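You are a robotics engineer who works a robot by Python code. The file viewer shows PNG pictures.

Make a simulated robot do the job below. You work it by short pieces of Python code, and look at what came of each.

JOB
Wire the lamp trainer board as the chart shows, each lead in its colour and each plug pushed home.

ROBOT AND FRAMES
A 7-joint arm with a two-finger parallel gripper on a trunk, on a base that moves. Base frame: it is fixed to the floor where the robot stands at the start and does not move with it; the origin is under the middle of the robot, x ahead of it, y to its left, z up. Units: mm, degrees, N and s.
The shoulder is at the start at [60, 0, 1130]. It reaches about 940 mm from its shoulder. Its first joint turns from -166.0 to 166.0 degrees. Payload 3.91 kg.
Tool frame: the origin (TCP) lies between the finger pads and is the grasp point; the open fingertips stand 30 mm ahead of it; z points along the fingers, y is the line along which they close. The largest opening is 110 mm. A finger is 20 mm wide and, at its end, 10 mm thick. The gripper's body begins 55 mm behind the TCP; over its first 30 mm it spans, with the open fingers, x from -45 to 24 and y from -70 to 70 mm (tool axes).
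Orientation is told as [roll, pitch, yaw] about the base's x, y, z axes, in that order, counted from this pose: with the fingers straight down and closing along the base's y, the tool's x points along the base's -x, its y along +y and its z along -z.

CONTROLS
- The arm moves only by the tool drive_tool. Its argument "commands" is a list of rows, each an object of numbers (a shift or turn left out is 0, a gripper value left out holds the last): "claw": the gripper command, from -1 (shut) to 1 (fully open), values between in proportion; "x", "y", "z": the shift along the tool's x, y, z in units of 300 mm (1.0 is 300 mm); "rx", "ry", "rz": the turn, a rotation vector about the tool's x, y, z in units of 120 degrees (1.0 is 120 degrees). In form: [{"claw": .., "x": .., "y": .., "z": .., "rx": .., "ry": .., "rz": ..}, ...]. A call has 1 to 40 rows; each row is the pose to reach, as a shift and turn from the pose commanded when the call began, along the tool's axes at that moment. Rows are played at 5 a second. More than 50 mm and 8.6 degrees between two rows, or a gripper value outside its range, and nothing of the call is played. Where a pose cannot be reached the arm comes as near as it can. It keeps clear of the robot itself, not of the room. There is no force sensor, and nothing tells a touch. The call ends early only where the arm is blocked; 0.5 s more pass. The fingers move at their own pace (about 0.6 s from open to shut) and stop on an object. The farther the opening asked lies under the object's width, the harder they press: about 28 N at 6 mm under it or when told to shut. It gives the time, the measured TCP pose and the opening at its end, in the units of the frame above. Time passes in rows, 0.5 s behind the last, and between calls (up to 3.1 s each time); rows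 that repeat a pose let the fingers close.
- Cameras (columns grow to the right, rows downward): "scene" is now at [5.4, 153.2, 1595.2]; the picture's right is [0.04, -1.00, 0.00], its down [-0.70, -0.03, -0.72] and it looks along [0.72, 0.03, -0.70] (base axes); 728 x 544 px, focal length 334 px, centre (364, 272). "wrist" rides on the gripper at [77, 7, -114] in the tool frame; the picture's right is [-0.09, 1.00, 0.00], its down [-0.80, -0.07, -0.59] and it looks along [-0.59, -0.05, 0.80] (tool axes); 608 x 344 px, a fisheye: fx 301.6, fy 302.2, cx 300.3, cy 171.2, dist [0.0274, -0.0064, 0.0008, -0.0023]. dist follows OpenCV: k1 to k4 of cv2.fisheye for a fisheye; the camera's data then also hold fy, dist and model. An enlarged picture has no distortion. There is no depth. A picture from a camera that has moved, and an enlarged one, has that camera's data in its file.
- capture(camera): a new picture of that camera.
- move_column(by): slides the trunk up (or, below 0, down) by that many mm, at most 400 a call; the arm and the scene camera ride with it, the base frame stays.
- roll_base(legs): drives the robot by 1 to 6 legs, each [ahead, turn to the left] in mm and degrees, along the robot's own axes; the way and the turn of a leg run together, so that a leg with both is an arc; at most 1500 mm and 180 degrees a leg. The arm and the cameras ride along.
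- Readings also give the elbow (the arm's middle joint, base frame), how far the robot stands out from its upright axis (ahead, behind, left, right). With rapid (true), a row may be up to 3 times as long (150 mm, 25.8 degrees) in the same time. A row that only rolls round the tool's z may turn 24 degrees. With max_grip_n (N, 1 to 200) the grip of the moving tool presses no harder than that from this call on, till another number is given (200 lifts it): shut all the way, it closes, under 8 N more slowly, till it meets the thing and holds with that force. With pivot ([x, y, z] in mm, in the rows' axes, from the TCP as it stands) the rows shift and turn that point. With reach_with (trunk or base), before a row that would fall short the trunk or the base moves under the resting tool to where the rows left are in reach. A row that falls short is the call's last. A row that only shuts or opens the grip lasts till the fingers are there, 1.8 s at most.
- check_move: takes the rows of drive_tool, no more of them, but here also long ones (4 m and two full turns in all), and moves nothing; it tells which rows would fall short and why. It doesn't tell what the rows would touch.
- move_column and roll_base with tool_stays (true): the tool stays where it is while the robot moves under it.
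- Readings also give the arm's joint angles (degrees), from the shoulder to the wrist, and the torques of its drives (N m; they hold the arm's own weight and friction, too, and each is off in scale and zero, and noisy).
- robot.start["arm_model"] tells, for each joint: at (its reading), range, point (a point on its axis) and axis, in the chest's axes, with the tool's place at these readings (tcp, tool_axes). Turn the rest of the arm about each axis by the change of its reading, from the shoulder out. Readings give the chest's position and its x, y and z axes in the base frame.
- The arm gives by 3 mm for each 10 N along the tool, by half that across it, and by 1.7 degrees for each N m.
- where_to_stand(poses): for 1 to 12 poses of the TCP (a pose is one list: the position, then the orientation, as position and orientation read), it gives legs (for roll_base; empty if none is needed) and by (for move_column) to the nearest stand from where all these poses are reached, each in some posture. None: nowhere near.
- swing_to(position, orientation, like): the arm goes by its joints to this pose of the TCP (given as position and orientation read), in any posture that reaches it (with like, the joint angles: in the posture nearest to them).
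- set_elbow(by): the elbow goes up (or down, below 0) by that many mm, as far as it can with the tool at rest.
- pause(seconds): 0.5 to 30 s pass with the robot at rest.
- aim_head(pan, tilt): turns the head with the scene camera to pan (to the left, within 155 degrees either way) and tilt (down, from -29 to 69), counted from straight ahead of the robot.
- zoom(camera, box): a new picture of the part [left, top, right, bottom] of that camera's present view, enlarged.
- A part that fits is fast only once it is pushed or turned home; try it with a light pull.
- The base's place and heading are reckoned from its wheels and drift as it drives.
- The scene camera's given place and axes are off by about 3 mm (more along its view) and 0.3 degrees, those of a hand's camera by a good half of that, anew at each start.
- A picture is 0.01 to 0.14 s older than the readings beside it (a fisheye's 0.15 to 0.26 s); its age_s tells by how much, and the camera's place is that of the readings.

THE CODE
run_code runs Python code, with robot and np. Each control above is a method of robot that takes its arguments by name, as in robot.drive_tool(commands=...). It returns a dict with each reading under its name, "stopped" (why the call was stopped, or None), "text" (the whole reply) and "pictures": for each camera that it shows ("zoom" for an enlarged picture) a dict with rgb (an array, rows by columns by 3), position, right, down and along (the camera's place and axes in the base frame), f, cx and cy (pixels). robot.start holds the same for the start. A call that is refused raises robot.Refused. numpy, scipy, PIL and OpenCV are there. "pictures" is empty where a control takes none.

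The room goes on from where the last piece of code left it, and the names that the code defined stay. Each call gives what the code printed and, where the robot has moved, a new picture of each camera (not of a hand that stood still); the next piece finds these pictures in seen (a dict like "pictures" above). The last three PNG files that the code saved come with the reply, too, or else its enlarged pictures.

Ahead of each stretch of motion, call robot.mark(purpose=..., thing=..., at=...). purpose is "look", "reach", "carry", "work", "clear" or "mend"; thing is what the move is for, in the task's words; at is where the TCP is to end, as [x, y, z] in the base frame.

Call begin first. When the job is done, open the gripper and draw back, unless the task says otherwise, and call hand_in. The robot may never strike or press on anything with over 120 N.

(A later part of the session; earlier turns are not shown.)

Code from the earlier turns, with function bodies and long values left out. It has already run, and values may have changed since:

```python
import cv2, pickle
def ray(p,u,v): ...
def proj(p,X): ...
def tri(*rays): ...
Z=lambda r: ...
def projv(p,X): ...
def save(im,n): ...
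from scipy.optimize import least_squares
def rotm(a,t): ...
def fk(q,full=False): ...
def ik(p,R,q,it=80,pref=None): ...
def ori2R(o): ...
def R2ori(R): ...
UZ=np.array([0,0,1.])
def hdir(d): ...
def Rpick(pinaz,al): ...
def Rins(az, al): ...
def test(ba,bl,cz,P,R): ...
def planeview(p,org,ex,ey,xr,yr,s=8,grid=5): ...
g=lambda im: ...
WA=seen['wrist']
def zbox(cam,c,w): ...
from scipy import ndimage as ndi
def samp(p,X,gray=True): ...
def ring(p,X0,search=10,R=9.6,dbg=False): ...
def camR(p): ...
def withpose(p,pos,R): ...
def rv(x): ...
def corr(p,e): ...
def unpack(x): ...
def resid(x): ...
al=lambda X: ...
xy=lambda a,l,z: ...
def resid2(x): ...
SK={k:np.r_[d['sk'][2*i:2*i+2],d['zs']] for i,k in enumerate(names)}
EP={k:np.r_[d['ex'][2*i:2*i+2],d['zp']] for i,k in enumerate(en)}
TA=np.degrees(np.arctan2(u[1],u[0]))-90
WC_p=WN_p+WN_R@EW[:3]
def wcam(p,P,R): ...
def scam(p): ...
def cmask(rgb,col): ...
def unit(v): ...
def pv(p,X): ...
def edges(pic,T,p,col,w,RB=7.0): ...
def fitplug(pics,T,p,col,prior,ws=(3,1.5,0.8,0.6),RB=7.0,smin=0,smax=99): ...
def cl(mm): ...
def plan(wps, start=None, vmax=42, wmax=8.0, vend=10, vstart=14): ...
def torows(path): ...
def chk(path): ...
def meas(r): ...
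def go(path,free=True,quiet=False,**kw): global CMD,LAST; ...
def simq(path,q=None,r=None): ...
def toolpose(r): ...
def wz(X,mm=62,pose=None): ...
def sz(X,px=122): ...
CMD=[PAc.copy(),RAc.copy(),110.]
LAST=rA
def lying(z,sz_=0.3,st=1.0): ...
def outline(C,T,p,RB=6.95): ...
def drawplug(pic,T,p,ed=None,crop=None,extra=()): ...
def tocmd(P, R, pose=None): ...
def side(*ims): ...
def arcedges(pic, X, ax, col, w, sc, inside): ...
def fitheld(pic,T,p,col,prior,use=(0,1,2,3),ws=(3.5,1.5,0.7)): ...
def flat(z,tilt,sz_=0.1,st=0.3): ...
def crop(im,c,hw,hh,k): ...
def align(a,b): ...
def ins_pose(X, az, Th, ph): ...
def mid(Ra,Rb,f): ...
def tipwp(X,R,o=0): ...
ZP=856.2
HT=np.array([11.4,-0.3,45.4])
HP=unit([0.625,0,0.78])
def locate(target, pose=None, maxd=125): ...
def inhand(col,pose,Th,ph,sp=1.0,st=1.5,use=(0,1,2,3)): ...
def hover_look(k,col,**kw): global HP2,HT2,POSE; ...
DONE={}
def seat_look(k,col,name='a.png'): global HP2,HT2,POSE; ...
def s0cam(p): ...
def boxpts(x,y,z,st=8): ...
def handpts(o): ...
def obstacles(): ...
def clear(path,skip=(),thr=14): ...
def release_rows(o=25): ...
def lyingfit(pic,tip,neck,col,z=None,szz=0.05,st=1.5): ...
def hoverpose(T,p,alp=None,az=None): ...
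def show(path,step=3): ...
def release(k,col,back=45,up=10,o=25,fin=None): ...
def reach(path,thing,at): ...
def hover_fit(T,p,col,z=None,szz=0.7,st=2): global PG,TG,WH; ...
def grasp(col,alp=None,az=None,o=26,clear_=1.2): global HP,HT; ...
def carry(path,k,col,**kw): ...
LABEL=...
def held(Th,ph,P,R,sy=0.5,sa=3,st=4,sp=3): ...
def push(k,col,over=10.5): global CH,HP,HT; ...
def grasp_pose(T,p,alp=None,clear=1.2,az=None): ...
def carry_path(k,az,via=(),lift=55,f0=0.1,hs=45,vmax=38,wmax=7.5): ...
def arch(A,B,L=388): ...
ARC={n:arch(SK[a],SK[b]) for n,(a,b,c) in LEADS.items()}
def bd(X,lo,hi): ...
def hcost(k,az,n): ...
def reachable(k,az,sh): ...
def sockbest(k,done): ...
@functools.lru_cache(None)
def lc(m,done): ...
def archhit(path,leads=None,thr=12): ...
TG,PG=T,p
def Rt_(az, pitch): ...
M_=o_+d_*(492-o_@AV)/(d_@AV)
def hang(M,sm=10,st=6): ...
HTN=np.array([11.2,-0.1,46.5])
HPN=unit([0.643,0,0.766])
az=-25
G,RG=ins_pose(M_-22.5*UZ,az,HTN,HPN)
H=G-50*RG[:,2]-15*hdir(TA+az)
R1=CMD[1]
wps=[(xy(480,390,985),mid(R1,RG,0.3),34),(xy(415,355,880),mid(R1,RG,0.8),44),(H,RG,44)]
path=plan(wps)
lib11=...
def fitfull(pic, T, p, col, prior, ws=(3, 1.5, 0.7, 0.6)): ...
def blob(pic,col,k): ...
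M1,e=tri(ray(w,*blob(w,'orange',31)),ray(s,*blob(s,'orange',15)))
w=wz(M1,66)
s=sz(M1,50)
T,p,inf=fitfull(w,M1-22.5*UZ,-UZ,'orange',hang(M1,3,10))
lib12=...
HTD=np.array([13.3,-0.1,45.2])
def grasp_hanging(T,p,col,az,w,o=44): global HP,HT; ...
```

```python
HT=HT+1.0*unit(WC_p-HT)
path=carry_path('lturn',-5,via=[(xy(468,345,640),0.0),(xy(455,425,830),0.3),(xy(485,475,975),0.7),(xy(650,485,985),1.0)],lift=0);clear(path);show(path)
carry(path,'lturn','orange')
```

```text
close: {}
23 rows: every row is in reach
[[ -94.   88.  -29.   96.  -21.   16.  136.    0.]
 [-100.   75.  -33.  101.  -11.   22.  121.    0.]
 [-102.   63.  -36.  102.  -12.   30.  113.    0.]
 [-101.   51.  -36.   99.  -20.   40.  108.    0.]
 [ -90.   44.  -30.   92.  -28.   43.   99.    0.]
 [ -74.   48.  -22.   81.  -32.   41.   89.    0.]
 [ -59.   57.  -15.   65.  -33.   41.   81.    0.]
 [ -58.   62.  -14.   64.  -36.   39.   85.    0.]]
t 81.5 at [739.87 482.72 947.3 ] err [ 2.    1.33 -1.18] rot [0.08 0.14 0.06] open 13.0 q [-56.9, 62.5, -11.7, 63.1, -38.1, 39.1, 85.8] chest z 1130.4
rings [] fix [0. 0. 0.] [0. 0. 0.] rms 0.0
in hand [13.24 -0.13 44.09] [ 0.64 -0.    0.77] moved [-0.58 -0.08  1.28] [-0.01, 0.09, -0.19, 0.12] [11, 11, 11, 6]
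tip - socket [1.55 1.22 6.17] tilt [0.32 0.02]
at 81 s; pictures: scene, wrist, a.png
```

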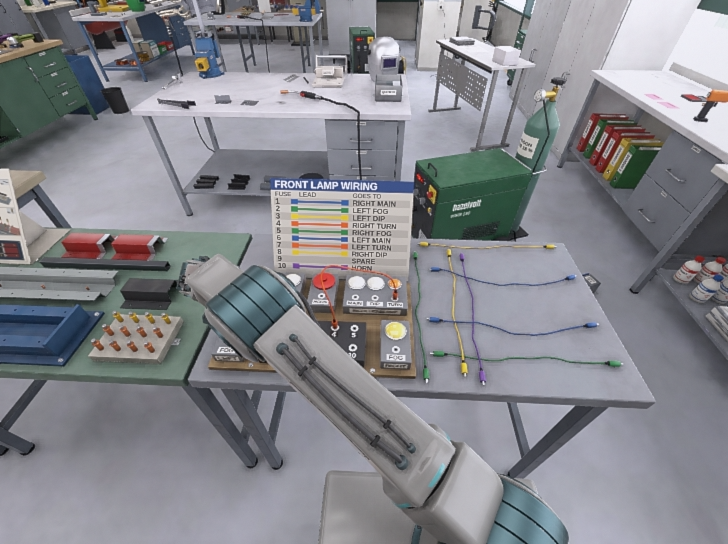

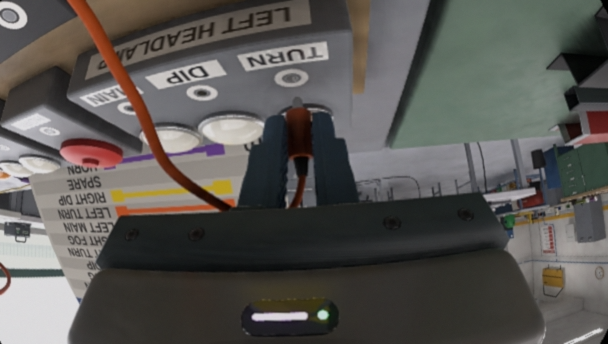

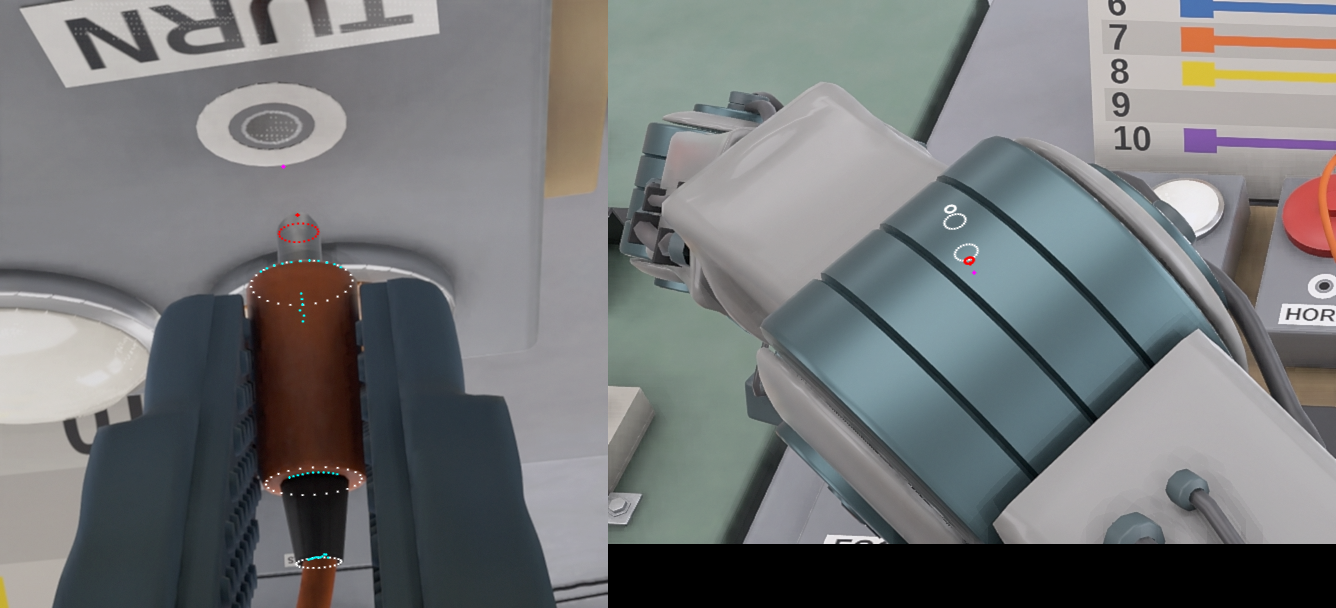

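```python
lib13=r'''
def locate(target,pose=None,maxd=125):
    P0,R0=pose or toolpose(LAST);w0=wcam(WA,P0,R0);pics=[]
    for k in sorted(SK,key=lambda k:np.linalg.norm(SK[k]-SK[target])):
        if np.linalg.norm(SK[k]-SK[target])>maxd or k in DONE:continue
        uv=proj(w0,SK[k])
        if 40<uv[0]<570 and 12<uv[1]<200:pics.append((k,wz(SK[k],62,(P0,R0))))
    x=np.zeros(6)
    for srch,tol in((14,0.8),(4,0.25)):
        P,R=P0+x[:3],rv(x[3:])@R0;obs=[]
        for k,pic in pics:
            pic=wcam(pic,P,R);o=ring(pic,SK[k],srch)
            if o and o['sc']>0.55 and o['n']>=34 and abs(o['r']-9.55)<tol and o['res']<0.2:obs.append((k,pic,o))
        def res(x):
            out=[]
            for k,pic,o in obs:
                c=wcam(pic,P0+x[:3],rv(x[3:])@R0);dd=np.linalg.norm(SK[k]-c['position'])
                out+=list((proj(c,SK[k])-o['uv'])*dd/c['f']/0.06)+[(o['r']*(c['position'][2]-SK[k][2])/(pic['position'][2]-SK[k][2])-(9.57 if k[0]=='f' else 9.52))/0.05]
            return np.r_[out,x[:3]/2.5,x[3:]/0.2]
        f=least_squares(res,x,loss='soft_l1');x=f.x
    print('rings',[(k,round(float(ob['r']),2),ob['n']) for k,_,ob in obs],'fix',al(x[:3]),al(x[3:]),'rms',np.sqrt(np.mean(f.fun**2)).round(2))
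    return P0+x[:3],rv(x[3:])@R0
'''
exec(lib13)
hover_look('lturn','orange',use=(0,1,2))
```

```text
rings [('lturn', 9.5, 60), ('ldip', 9.48, 60)] fix [2.76 0.8  4.2 ] [0.05 0.09 0.02] rms 0.63
in hand [13.57 -0.11 43.28] [ 0.63 -0.    0.77] moved [-0.25 -0.06  0.46] [0.02, -0.01, 0.03] [11, 11, 6]
tip - socket [ 3.47  2.14 10.75] tilt [0.46 0.06]
at 81 s; pictures: a.png
```

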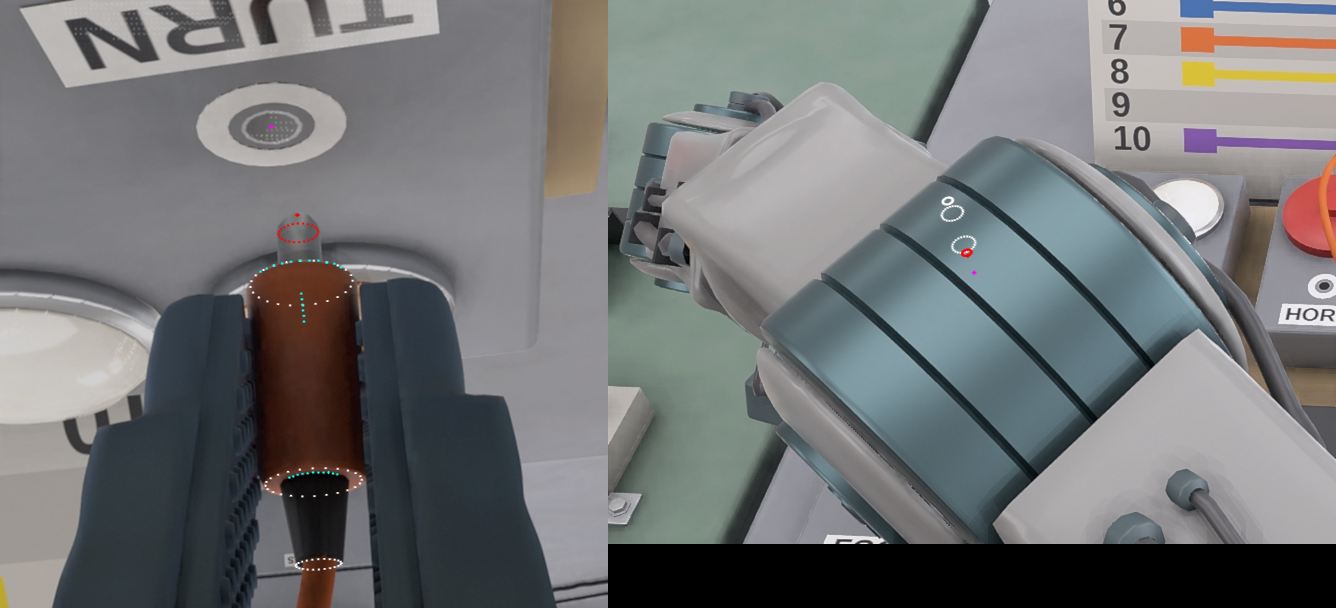

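```python
push('lturn','orange')
```

```text
t 83.1 at [735.98 480.26 930.5 ] err [ 0.98  0.6  13.12] rot [ 0.33 -1.13  0.07] open 13.0 q [-58.2, 63.9, -13.8, 64.4, -39.0, 36.4, 88.9] chest z 1131.2
rings [('ldip', 9.57, 60)] fix [ 2.74  0.86 -0.2 ] [-0.03 -0.09  0.01] rms 0.42
in hand [13.07 -0.12 43.95] [ 0.63 -0.    0.78] moved [-0.5  -0.01  0.68] [0.05, 0.02, -0.0, 0.07] [11, 11, 11, 8]
front face - socket [ 1.03 -0.24 -0.71] tilt [2.25 0.19] torques [-1.13, -7.0, 2.56, 2.0, 1.26, -0.03, -0.03]
at 83 s; pictures: scene, wrist, a.png
```

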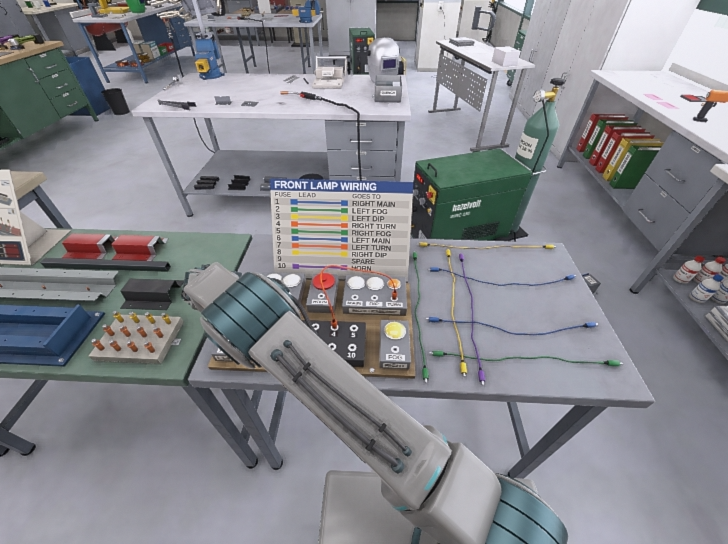

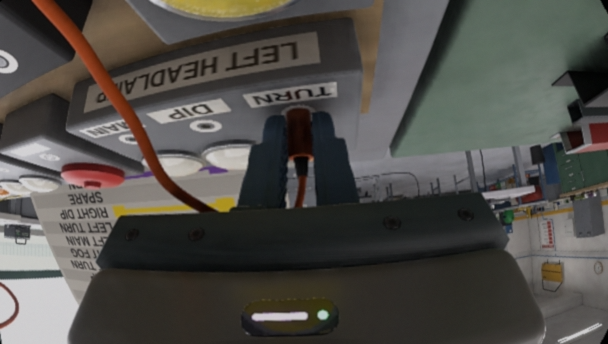

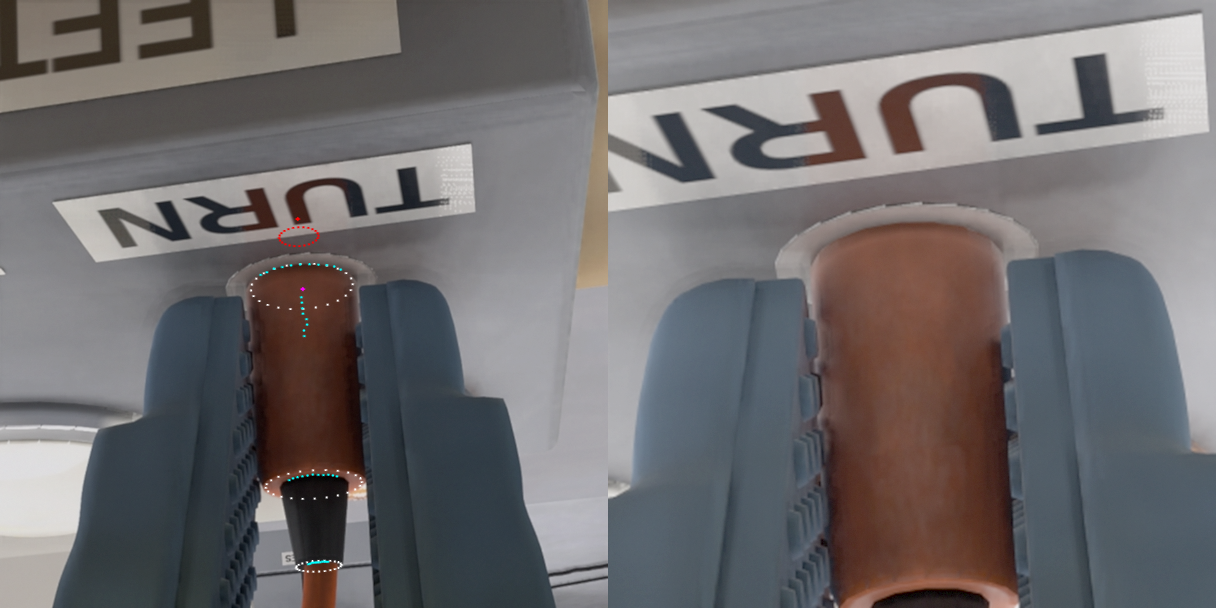

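```python
lib14=r'''
_plan=plan
def plan(wps,start=None,soft=True,**kw):
    p=_plan(wps,start,**kw)
    if soft and len(p)>1 and np.linalg.norm(p[-1][0]-p[-2][0])>5:
        a,b=p[-2],p[-1];p.insert(-1,(a[0]+0.82*(b[0]-a[0]),mid(a[1],b[1],0.82),b[2]))
    return p
def release(k,col,back=45,up=10,o=25,fin=None):
    DONE[k]=col;rel=release_rows(o);P1,R1,_=rel[-1];E=P1-back*R1[:,2]+up*UZ
    robot.mark(purpose='clear',thing=col+' plug in '+LABEL[k],at=E.round().tolist())
    go(rel[1:]+plan([(E,R1,fin or o+1)],start=rel[-1],vend=20,soft=False))
    pose=locate(k,maxd=130);w=wz(SK[k]+18*UZ,72,pose)
    T,p,inf=fitfull(w,SK[k]-9.5*UZ,-UZ,col,lambda T,p:np.r_[(T-SK[k])[:2]/0.15,np.degrees(p[:2])/0.5])
    print('seated: face - socket',al(T-9.5*p-SK[k]),'tilt',np.degrees(al(p)[:2]),inf['res'])
    save(side(drawplug(w,SK[k]-9.5*UZ,-UZ)),'a.png')
'''
exec(lib14)
release('lturn','orange')
s=sz(xy(720,-60,856),122)
T=EP['b1tip'].copy();p=unit(EP['b1tip']-EP['b1neck'])
To,po,inf=fitplug([s],T,p,'blue',lying(ZP,0.05,1.5),ws=(6,3,1.5,0.8));print(al(To),al(po),inf['n'],inf['inl'])
save(drawplug(s,To,po),'b.png')
```

```text
t 85.2 at [706.74 482.35 976.3 ] err [0.5  0.2  0.78] rot [-0.25  0.12  0.28] open 24.7 q [-60.5, 56.9, -13.3, 70.1, -38.1, 39.3, 87.6] chest z 1131.6
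rings [('ldip', 9.48, 60), ('lmain', 9.46, 60)] fix [ 2.33  0.24 -0.49] [0.12 0.14 0.07] rms 0.43
seated: face - socket [ 0.13 -0.08 -0.45] tilt [0.68 0.16] [0.08, -0.03, 0.04, 0.08]
[721.42 -20.4  856.93] [0.05 1.   0.03] 77 55
at 85 s; pictures: scene, wrist, a.png, b.png
```

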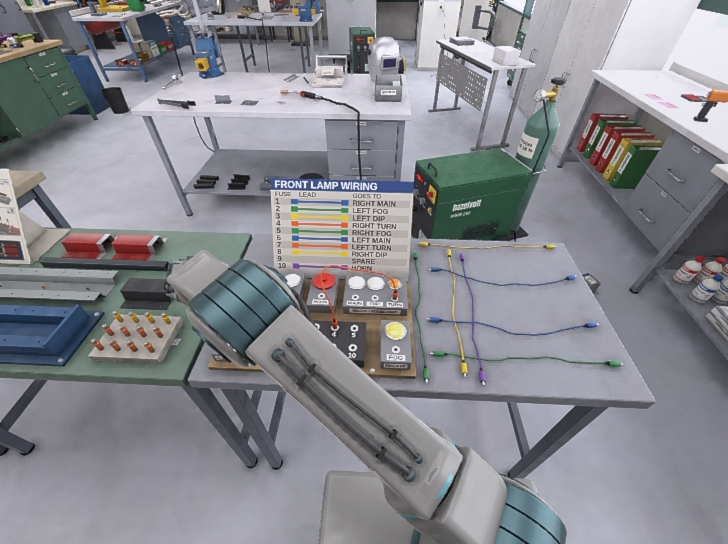

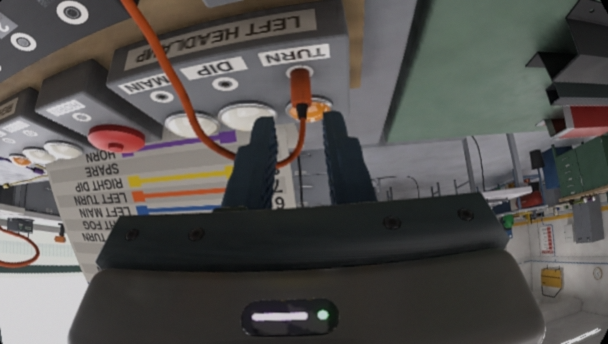

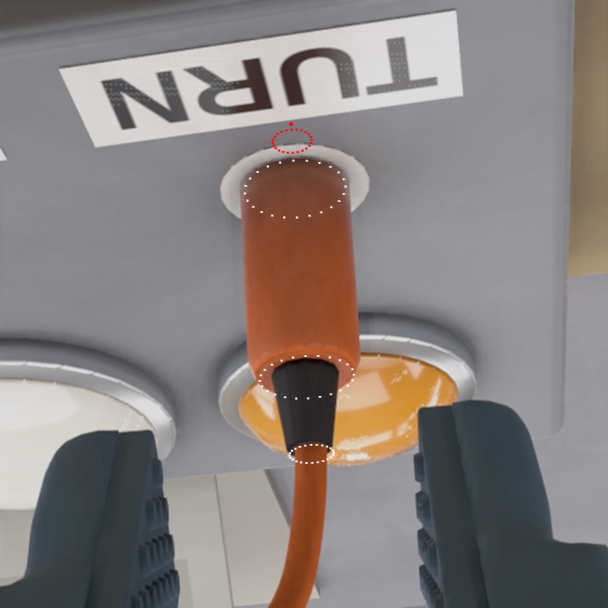

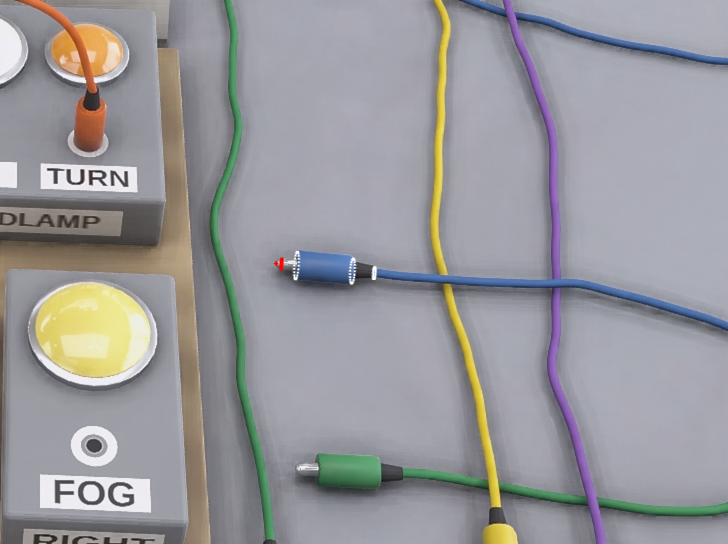

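```python
H,RG=hoverpose(To,po);R1=CMD[1]
wps=[(xy(680,465,1050),mid(R1,RG,0.05),26),(xy(630,250,1105),mid(R1,RG,0.45),26),(xy(680,-30,1040),mid(R1,RG,0.9),26),(H+30*UZ,RG,26),(H,RG,26)]
path=plan(wps);clear(path);archhit(path,[4]);show(path)
r=reach(path,'blue lead, first plug',grasp_pose(To,po)[0])
inf=hover_fit(To,po,'blue')
s=sz(xy(680,280,920),230);save(s['rgb'],'b.png')
```

```text
close: {}
arches: {} of 23
23 rows: every row is in reach
[[-60.  52. -11.  73. -37.  42.  87.   0.]
 [-53.  36.  -5.  86. -27.  41.  89.   0.]
 [-36.  21.   1. 105.  -7.  35.  80.   0.]
 [-12.  15.   7. 115.  23.  37.  55.   0.]
 [  6.  20.   3. 115.  40.  50.  37.   0.]
 [ 19.  35.   1. 105.  47.  64.  36.   0.]
 [ 24.  51.   2.  94.  50.  67.  37.   0.]
 [ 25.  54.   4.  93.  50.  64.  36.   0.]]
t 90.5 at [717.58 -74.04 917.7 ] err [-1.23  0.36 -0.63] rot [0.2  0.05 0.24] open 24.7 q [24.4, 53.9, 2.6, 93.1, 50.3, 65.2, 35.4] chest z 1129.5
hover fit [719.79 -19.5  853.96] [ 0.06  1.   -0.02] 79 73 0.031
at 90 s; pictures: scene, wrist, a.png, b.png
```

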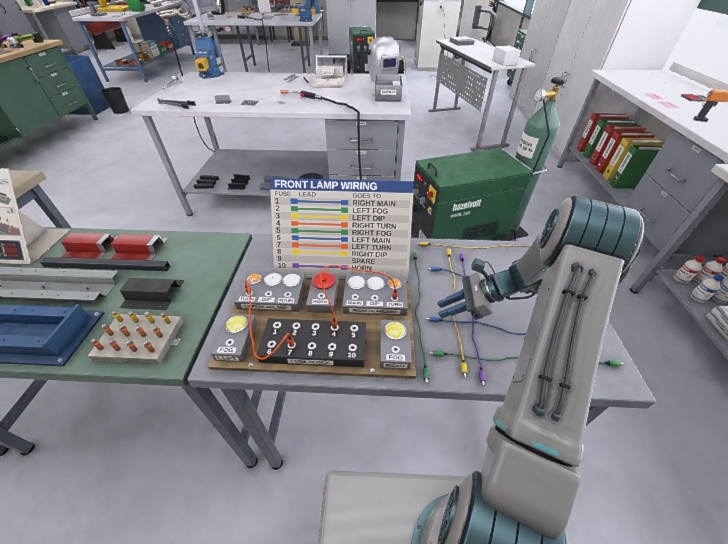

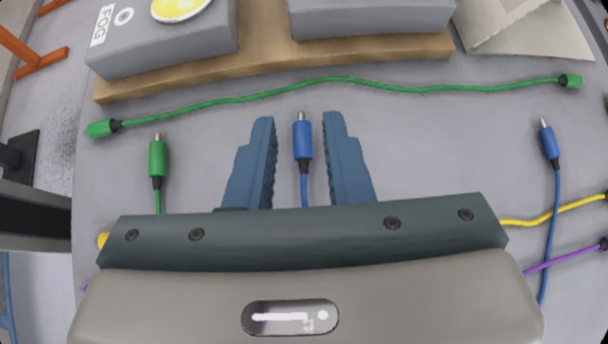

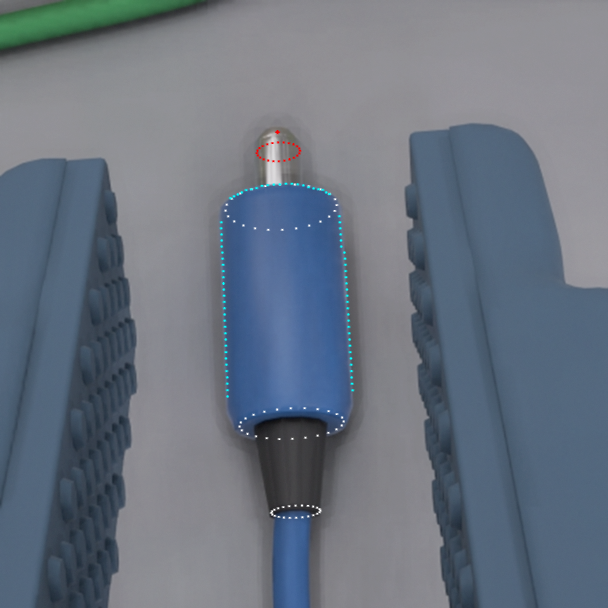

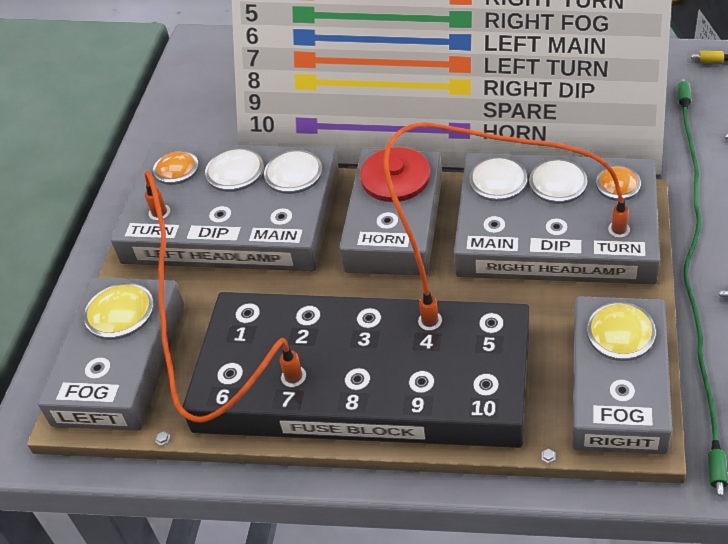

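```python
from scipy.interpolate import splprep,splev
def curve(pts):
    t,_=splprep(np.array([xy(*p) for p in pts]).T,s=0,k=2);return np.array(splev(np.linspace(0,1,60),t)).T
ARC[4]=curve([(650,225,935),(668,235,985),(715,248,1020),(748,235,1022),(765,170,1012),(765,90,985),(756,70,935)])
ARC[7]=curve([(592,325,935),(580,330,962),(545,375,940),(535,415,925),(600,440,935),(700,465,965),(745,478,965),(756,480,935)])
TG=TG+0.8*UZ
grasp('blue')
path=carry_path('rmain',30,via=[(xy(700,0,965),0.5),(xy(700,120,965),0.92)],hs=36);clear(path);archhit(path);show(path)
```

```text
t 92.1 at [717.52 -62.26 878.1 ] err [-0.65  0.77  1.32] rot [ 0.02 -0.28 -0.04] open 12.7 q [24.3, 58.3, 3.6, 92.9, 52.3, 61.1, 32.4] chest z 1129.6
in hand [12.32 -0.09 47.06] [0.63 0.   0.78] moved [ 0.99  0.21 -0.02] [0.01, -0.45, 0.86, -0.04] [11, 6, 8, 6]
close: {('fing', 'table'): (13.4, 0)}
arches: {} of 24
24 rows: every row is in reach
[[ 23.  49.   4.  95.  47.  60.  27.   0.]
 [ 21.  41.   5. 100.  41.  55.  14.   0.]
 [ 19.  34.   7. 106.  38.  46.  -2.   0.]
 [ 17.  29.  10. 113.  38.  33. -20.   0.]
 [ 15.  26.  17. 121.  43.  18. -39.   0.]
 [ 21.  28.  35. 126.  46.  -2. -58.   0.]
 [  9.  38.  31. 117.  38. -11. -59.   0.]
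 [  9.  42.  31. 117.  32. -14. -54.   0.]]
at 92 s; pictures: scene, wrist, a.png
```

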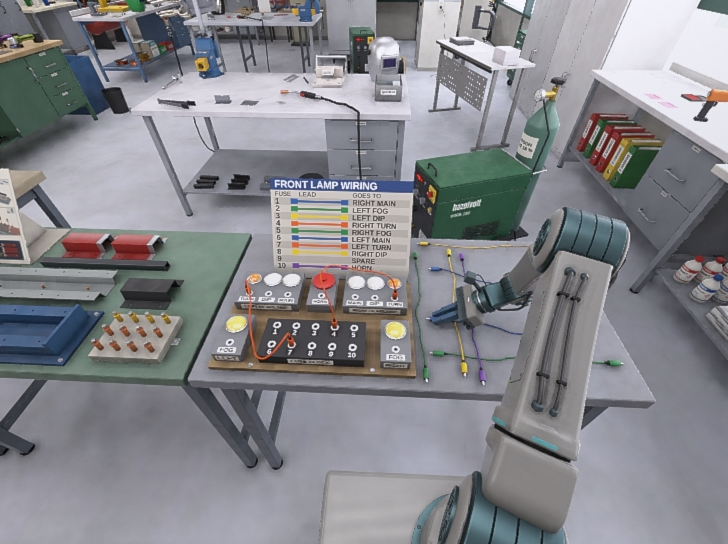

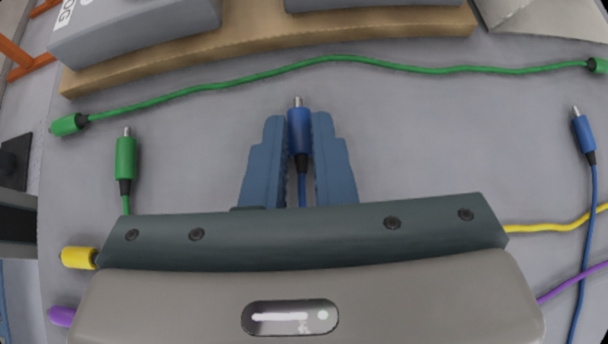

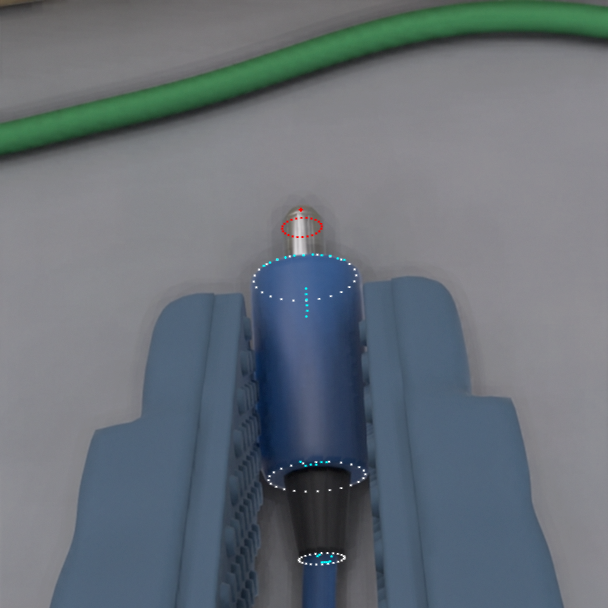

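```python
lib15=r'''
CDIR={'orange':(220,100,45),'yellow':(225,195,45),'green':(55,135,65),'blue':(55,95,170),'purple':(135,70,185)}
def arcedges(pic,X,ax,col,w,sc,inside):
    uv=pv(pic,X);st=0.5;ts=np.arange(-(w+1.0)*sc,(w+1.0)*sc,st);n=ax*inside;Q=(uv[:,None]+ts[None,:,None]*n-0.5).astype(np.float32)
    im=pic.setdefault('_f',pic['rgb'].astype(np.float32))
    pr=cv2.remap(im,Q[...,0],Q[...,1],cv2.INTER_LINEAR,borderMode=cv2.BORDER_REPLICATE)
    c=np.array(CDIR[col],float);c=unit(c-c.mean());ch=pr@c
    gr=-ndi.gaussian_filter1d(ch,2.2,axis=1,order=1);k=max(int(0.8*sc/st),5)
    sm=ndi.uniform_filter1d(ch,k,axis=1);a,b=np.roll(sm,k,1),np.roll(sm,-k,1)
    s=gr*np.clip((a-b)/(np.abs(a)+3),0,1);s[:,:k+1]=0;s[:,-k-1:]=0
    j=s.argmax(1);return uv+ts[j][:,None]*n,s.max(1)>0.25
'''
exec(lib15)
pose=toolpose(LAST)
HT,HP,w,inf=inhand('blue',pose,np.array([11.3,-0.1,47.0]),unit([0.635,0,0.772]),sp=1.2,st=1.5)
save(drawplug(w,pose[0]+pose[1]@HT,pose[1]@HP,inf['ed'][0]),'a.png')
```

```text
in hand [12.14 -0.1  47.67] [ 0.63 -0.    0.77] moved [ 0.84 -0.    0.67] [-0.02, 0.03, -0.01, -0.03] [11, 11, 11, 7]
at 92 s; pictures: a.png
```

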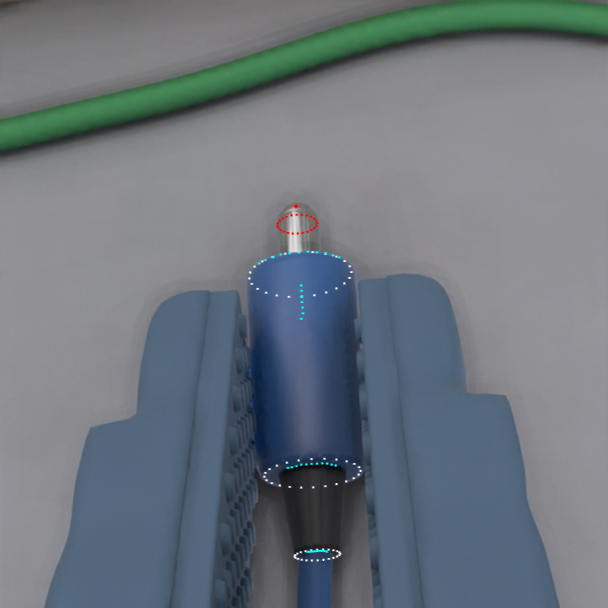

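```python
path=carry_path('rmain',30,via=[(xy(700,0,965),0.5),(xy(700,120,965),0.92)],hs=36)
carry(path,'rmain','blue')
```

```text
t 97.4 at [737.2 167.9 950.7] err [ 0.66 -1.49 -0.63] rot [-0.1   0.16 -0.21] open 12.7 q [9.2, 41.8, 31.3, 117.2, 29.4, -14.7, -51.9] chest z 1129.6
rings [('rmain', 9.48, 60), ('rdip', 9.46, 60), ('horn', 9.42, 60)] fix [ 2.6   0.86 -0.19] [0.05 0.34 0.01] rms 0.64
in hand [12.09 -0.1  47.81] [ 0.64 -0.    0.77] moved [-0.05  0.    0.14] [-0.02, 0.01, -0.01, None] [11, 11, 11, 0]
tip - socket [ 1.41 -0.66  6.94] tilt [-0.61 -0.11]
at 98 s; pictures: scene, wrist, a.png
```

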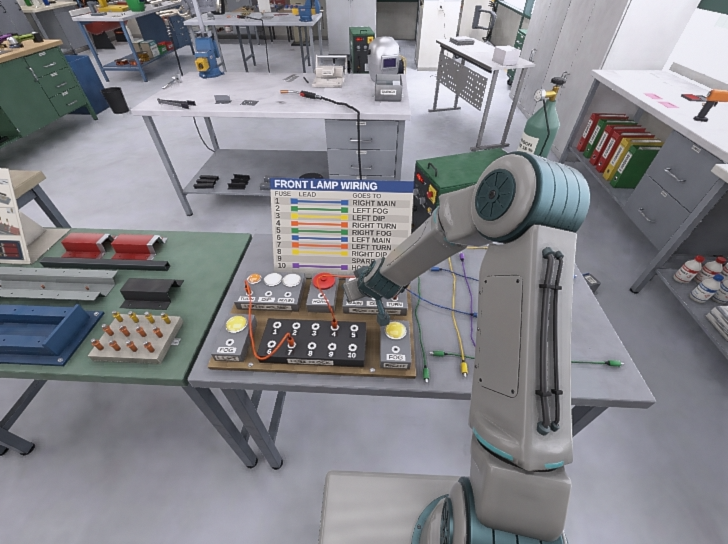

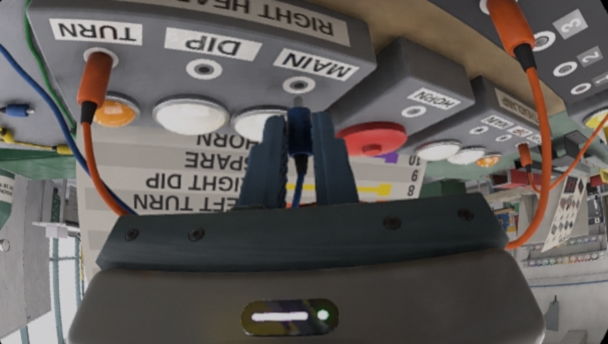

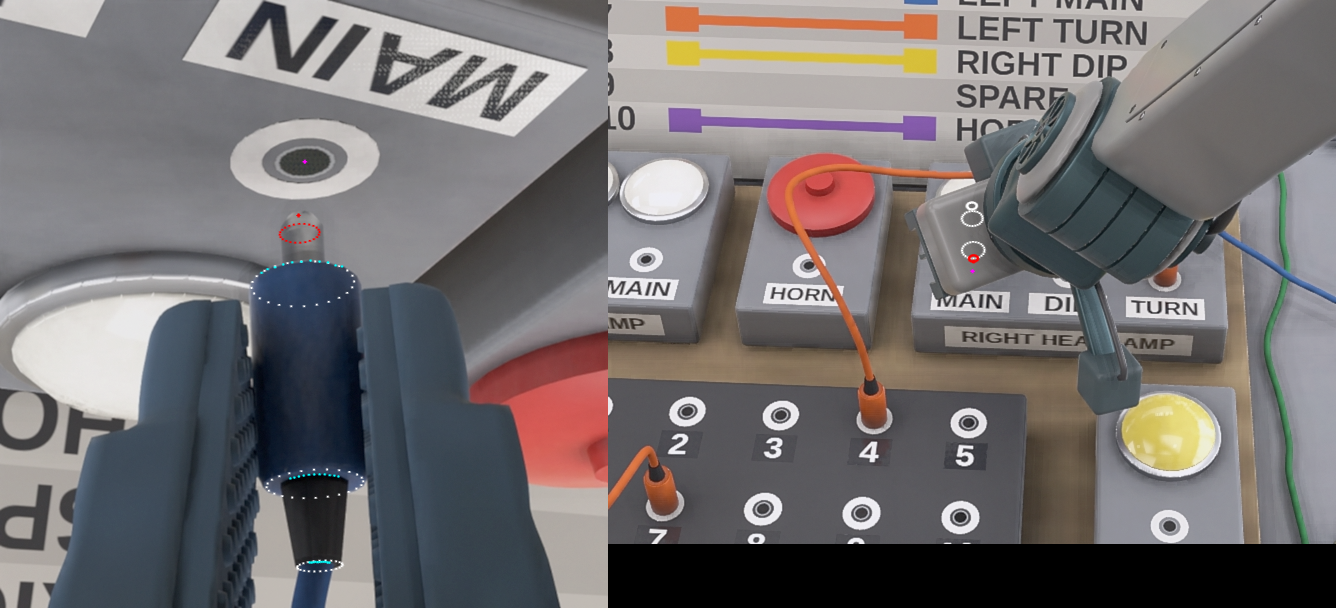

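```python
push('rmain','blue')
```

```text
t 99.3 at [735.28 169.27 934.1 ] err [-0.05 -0.34  9.9 ] rot [ 0.21 -0.99 -0.1 ] open 12.7 q [10.3, 45.2, 32.9, 117.4, 26.4, -18.8, -51.2] chest z 1130.4
rings [('rdip', 9.49, 60), ('horn', 9.45, 60)] fix [ 2.65  0.2  -0.79] [-0.09  0.12 -0.08] rms 0.46
in hand [12.02 -0.1  48.04] [ 0.64 -0.    0.76] moved [-0.06 -0.    0.23] [-0.01, 0.06, -0.01, None] [11, 11, 11, 0]
front face - socket [ 0.73  0.28 -0.45] tilt [ 0.18 -0.28] torques [0.46, -5.09, -0.08, 1.27, 0.43, 1.96, -0.02]
at 99 s; pictures: scene, wrist, a.png
```

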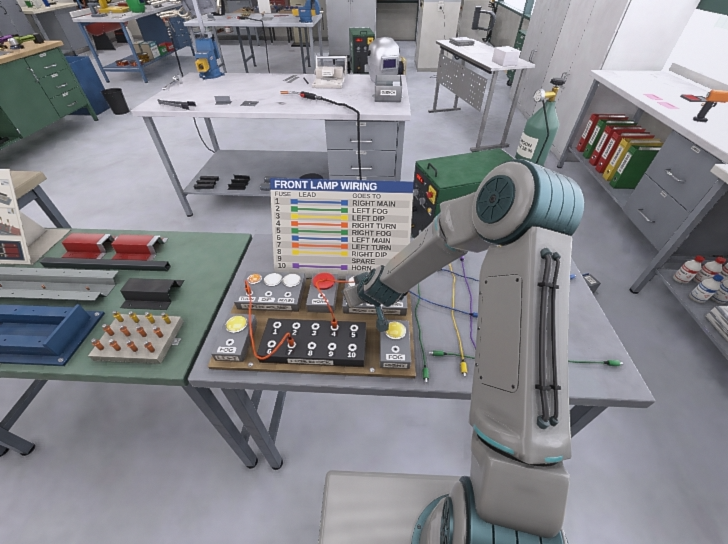

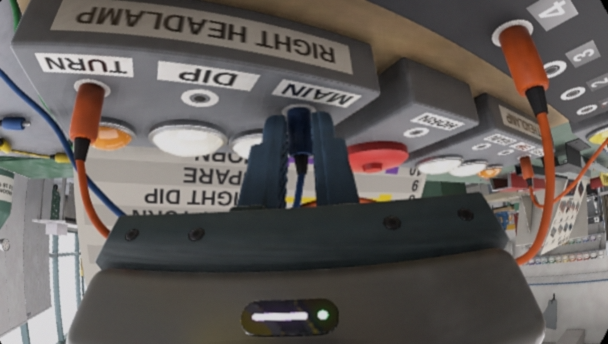

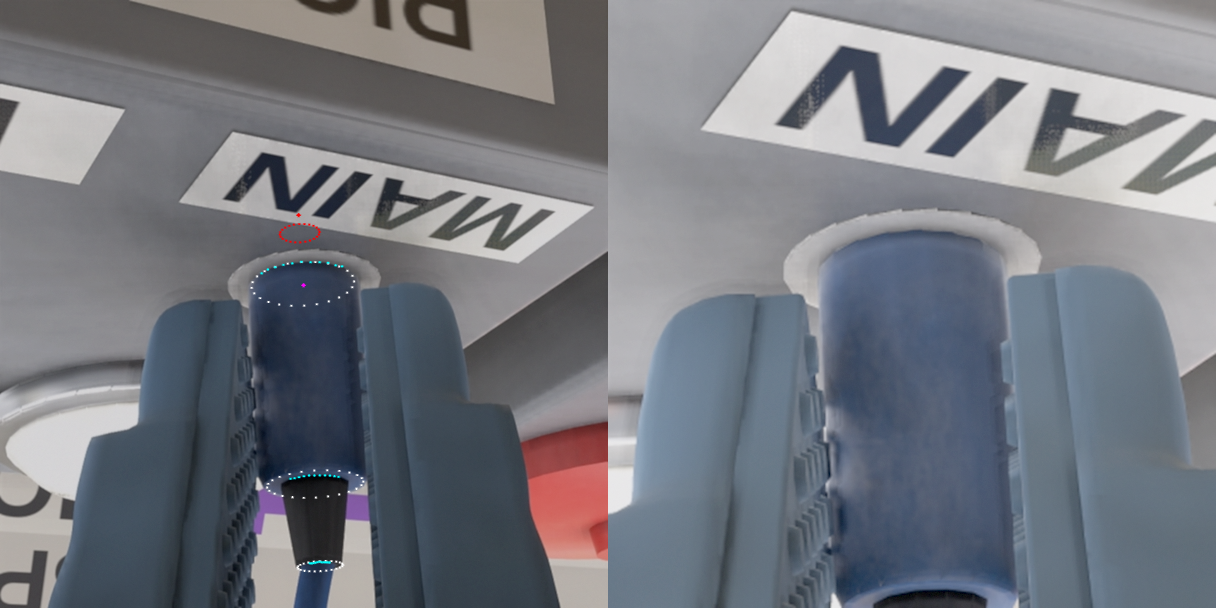

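```python
release('rmain','blue',back=60,up=5)
s=sz(xy(740,-120,856),122);save(s['rgb'],'b.png')
wv=wcam(zbox('wrist',(60,60),120),*toolpose(LAST));save(wv['rgb'],'c.png')
```

```text
t 101.4 at [703.47 150.38 985.8 ] err [ 1.09 -0.24 -0.21] rot [ 0.11  0.1  -0.22] open 24.8 q [14.1, 34.3, 34.8, 124.5, 27.5, -13.4, -48.6] chest z 1129.6
rings [('rdip', 9.47, 60), ('horn', 9.42, 60)] fix [ 1.57  0.54 -0.3 ] [-0.14  0.2  -0.14] rms 0.58
seated: face - socket [ 0.07  0.21 -0.23] tilt [-0.47 -0.09] [-0.02, -0.01, -0.02, 0.08]
at 101 s; pictures: scene, wrist, a.png, b.png, c.png
```

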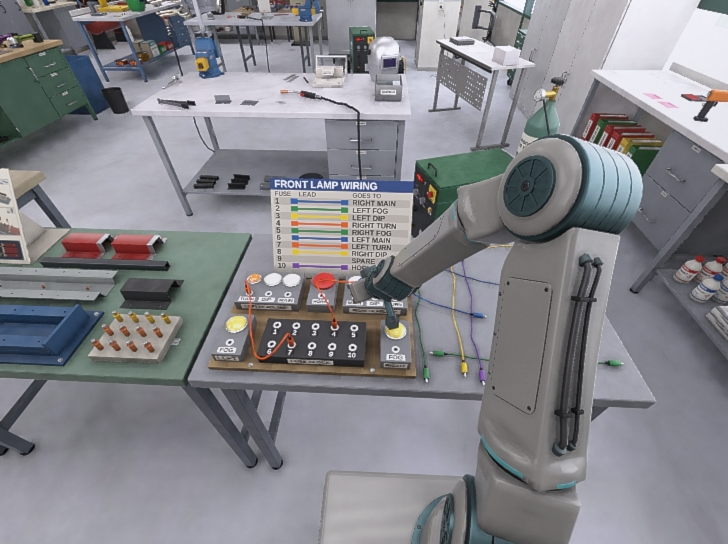

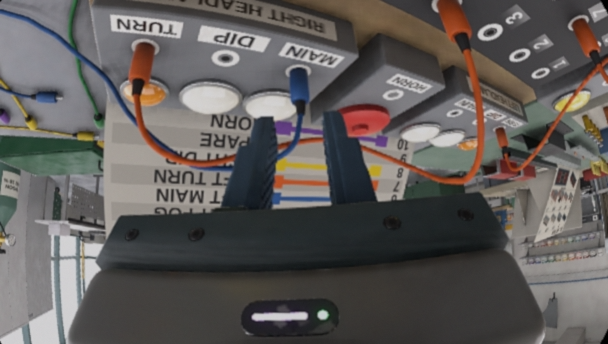

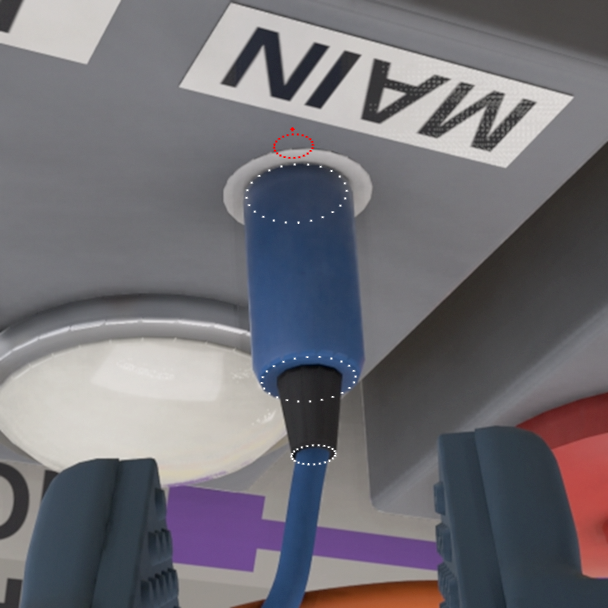

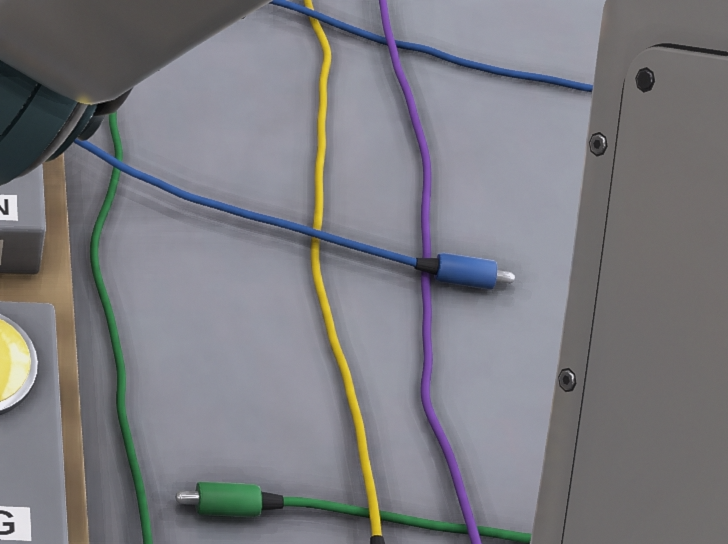

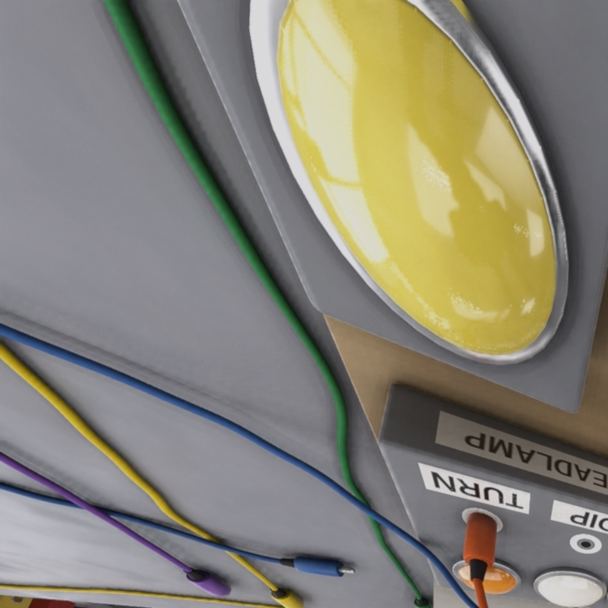

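```python
To,po=lyingfit(s,(515,276),(417,264),'blue')
H,RG=hoverpose(To,po);R1=CMD[1]
ARC[4]=curve([(650,225,935),(668,235,985),(720,255,1010),(770,250,1000),(800,180,975),(780,90,975),(756,70,935)])
wps=[(xy(675,100,1040),mid(R1,RG,0.2),26),(xy(710,-90,1020),mid(R1,RG,0.8),26),(H+35*UZ,RG,26),(H,RG,26)]
path=plan(wps);clear(path+[grasp_pose(To,po)+(26,)],thr=20);archhit(path);show(path)
r=reach(path,'blue lead, second plug',grasp_pose(To,po)[0])
inf=hover_fit(To,po,'blue')
```

```text
plug [ 737.23 -189.01  856.19] [-0.16 -0.99 -0.  ] 50 46 0.041
close: {('fing', 'table'): (1.2, 18)}
arches: {} of 18
18 rows: every row is in reach
[[-12.  20.   1. 123.  28.  12. -50.   0.]
 [-22.  23. -16. 115.   5.  32. -43.   0.]
 [-19.  30. -17. 106. -13.  46. -46.   0.]
 [-17.  39. -18.  98. -29.  56. -49.   0.]
 [-15.  55. -17.  88. -41.  60. -49.   0.]
 [-13.  57. -14.  88. -43.  59. -45.   0.]]
t 105.2 at [ 747.45 -134.82  917.1 ] err [ 1.46  0.82 -1.24] rot [-0.09  0.08  0.04] open 24.8 q [-22.1, 60.3, -27.9, 87.3, -30.2, 54.0, -53.8] chest z 1129.7
hover fit [ 737.59 -189.96  854.81] [-0.15 -0.99 -0.02] 79 64 0.032
at 105 s; pictures: scene, wrist, a.png
```

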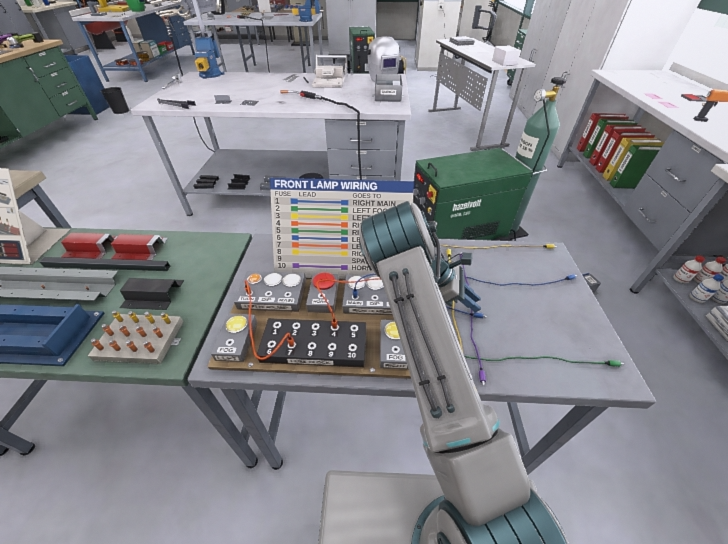

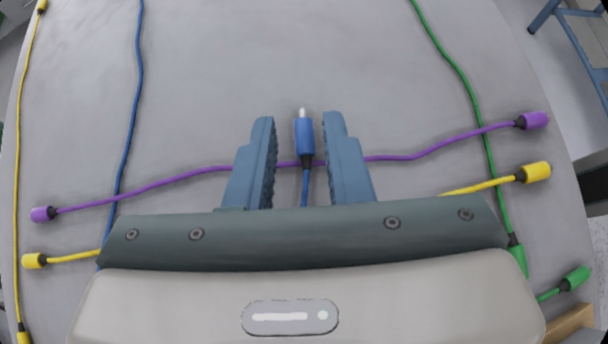

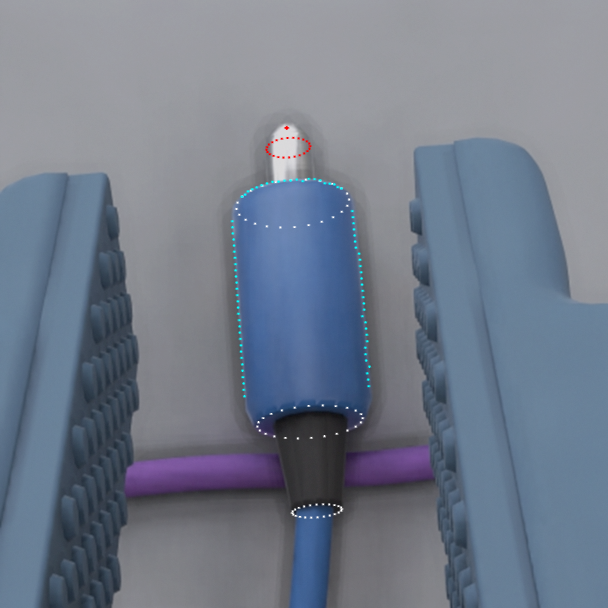

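```python
TG=TG+0.5*UZ
grasp('blue')
path=carry_path('f1',12,via=[(xy(705,-90,1010),0.45),(xy(640,110,1045),0.85),(xy(630,300,1025),1.0)],hs=50);clear(path);archhit(path,[4,7]);show(path)
```

```text
t 106.9 at [ 743.07 -147.31  878.1 ] err [0.11 0.35 0.31] rot [-0.26  0.08  0.41] open 12.4 q [-21.1, 64.4, -27.8, 87.4, -31.1, 49.8, -51.8] chest z 1129.7
in hand [10.83 -0.12 46.75] [ 0.62 -0.    0.79] moved [-0.48  0.18 -0.34] [0.01, -0.31, 0.05, 0.02] [11, 11, 11, 8]
close: {('fing', 'table'): (13.8, 0)}
arches: {} of 26
26 rows: every row is in reach
[[-17.  57. -24.  90. -32.  51. -50.   0.]
 [-11.  41. -16.  95. -26.  51. -46.   0.]
 [ -9.  27. -10. 104. -17.  46. -36.   0.]
 [-13.  15.  -6. 118. -11.  34. -19.   0.]
 [-26.   8.  -6. 128. -18.  18.  14.   0.]
 [-50.  13. -15. 126. -45.  15.  62.   0.]
 [-65.  25. -21. 117. -60.  15.  92.   0.]
 [-71.  40. -28. 110. -63.   8. 104.   0.]
 [-77.  46. -35. 110. -58.   2. 103.   0.]]
at 107 s; pictures: scene, wrist, a.png
```

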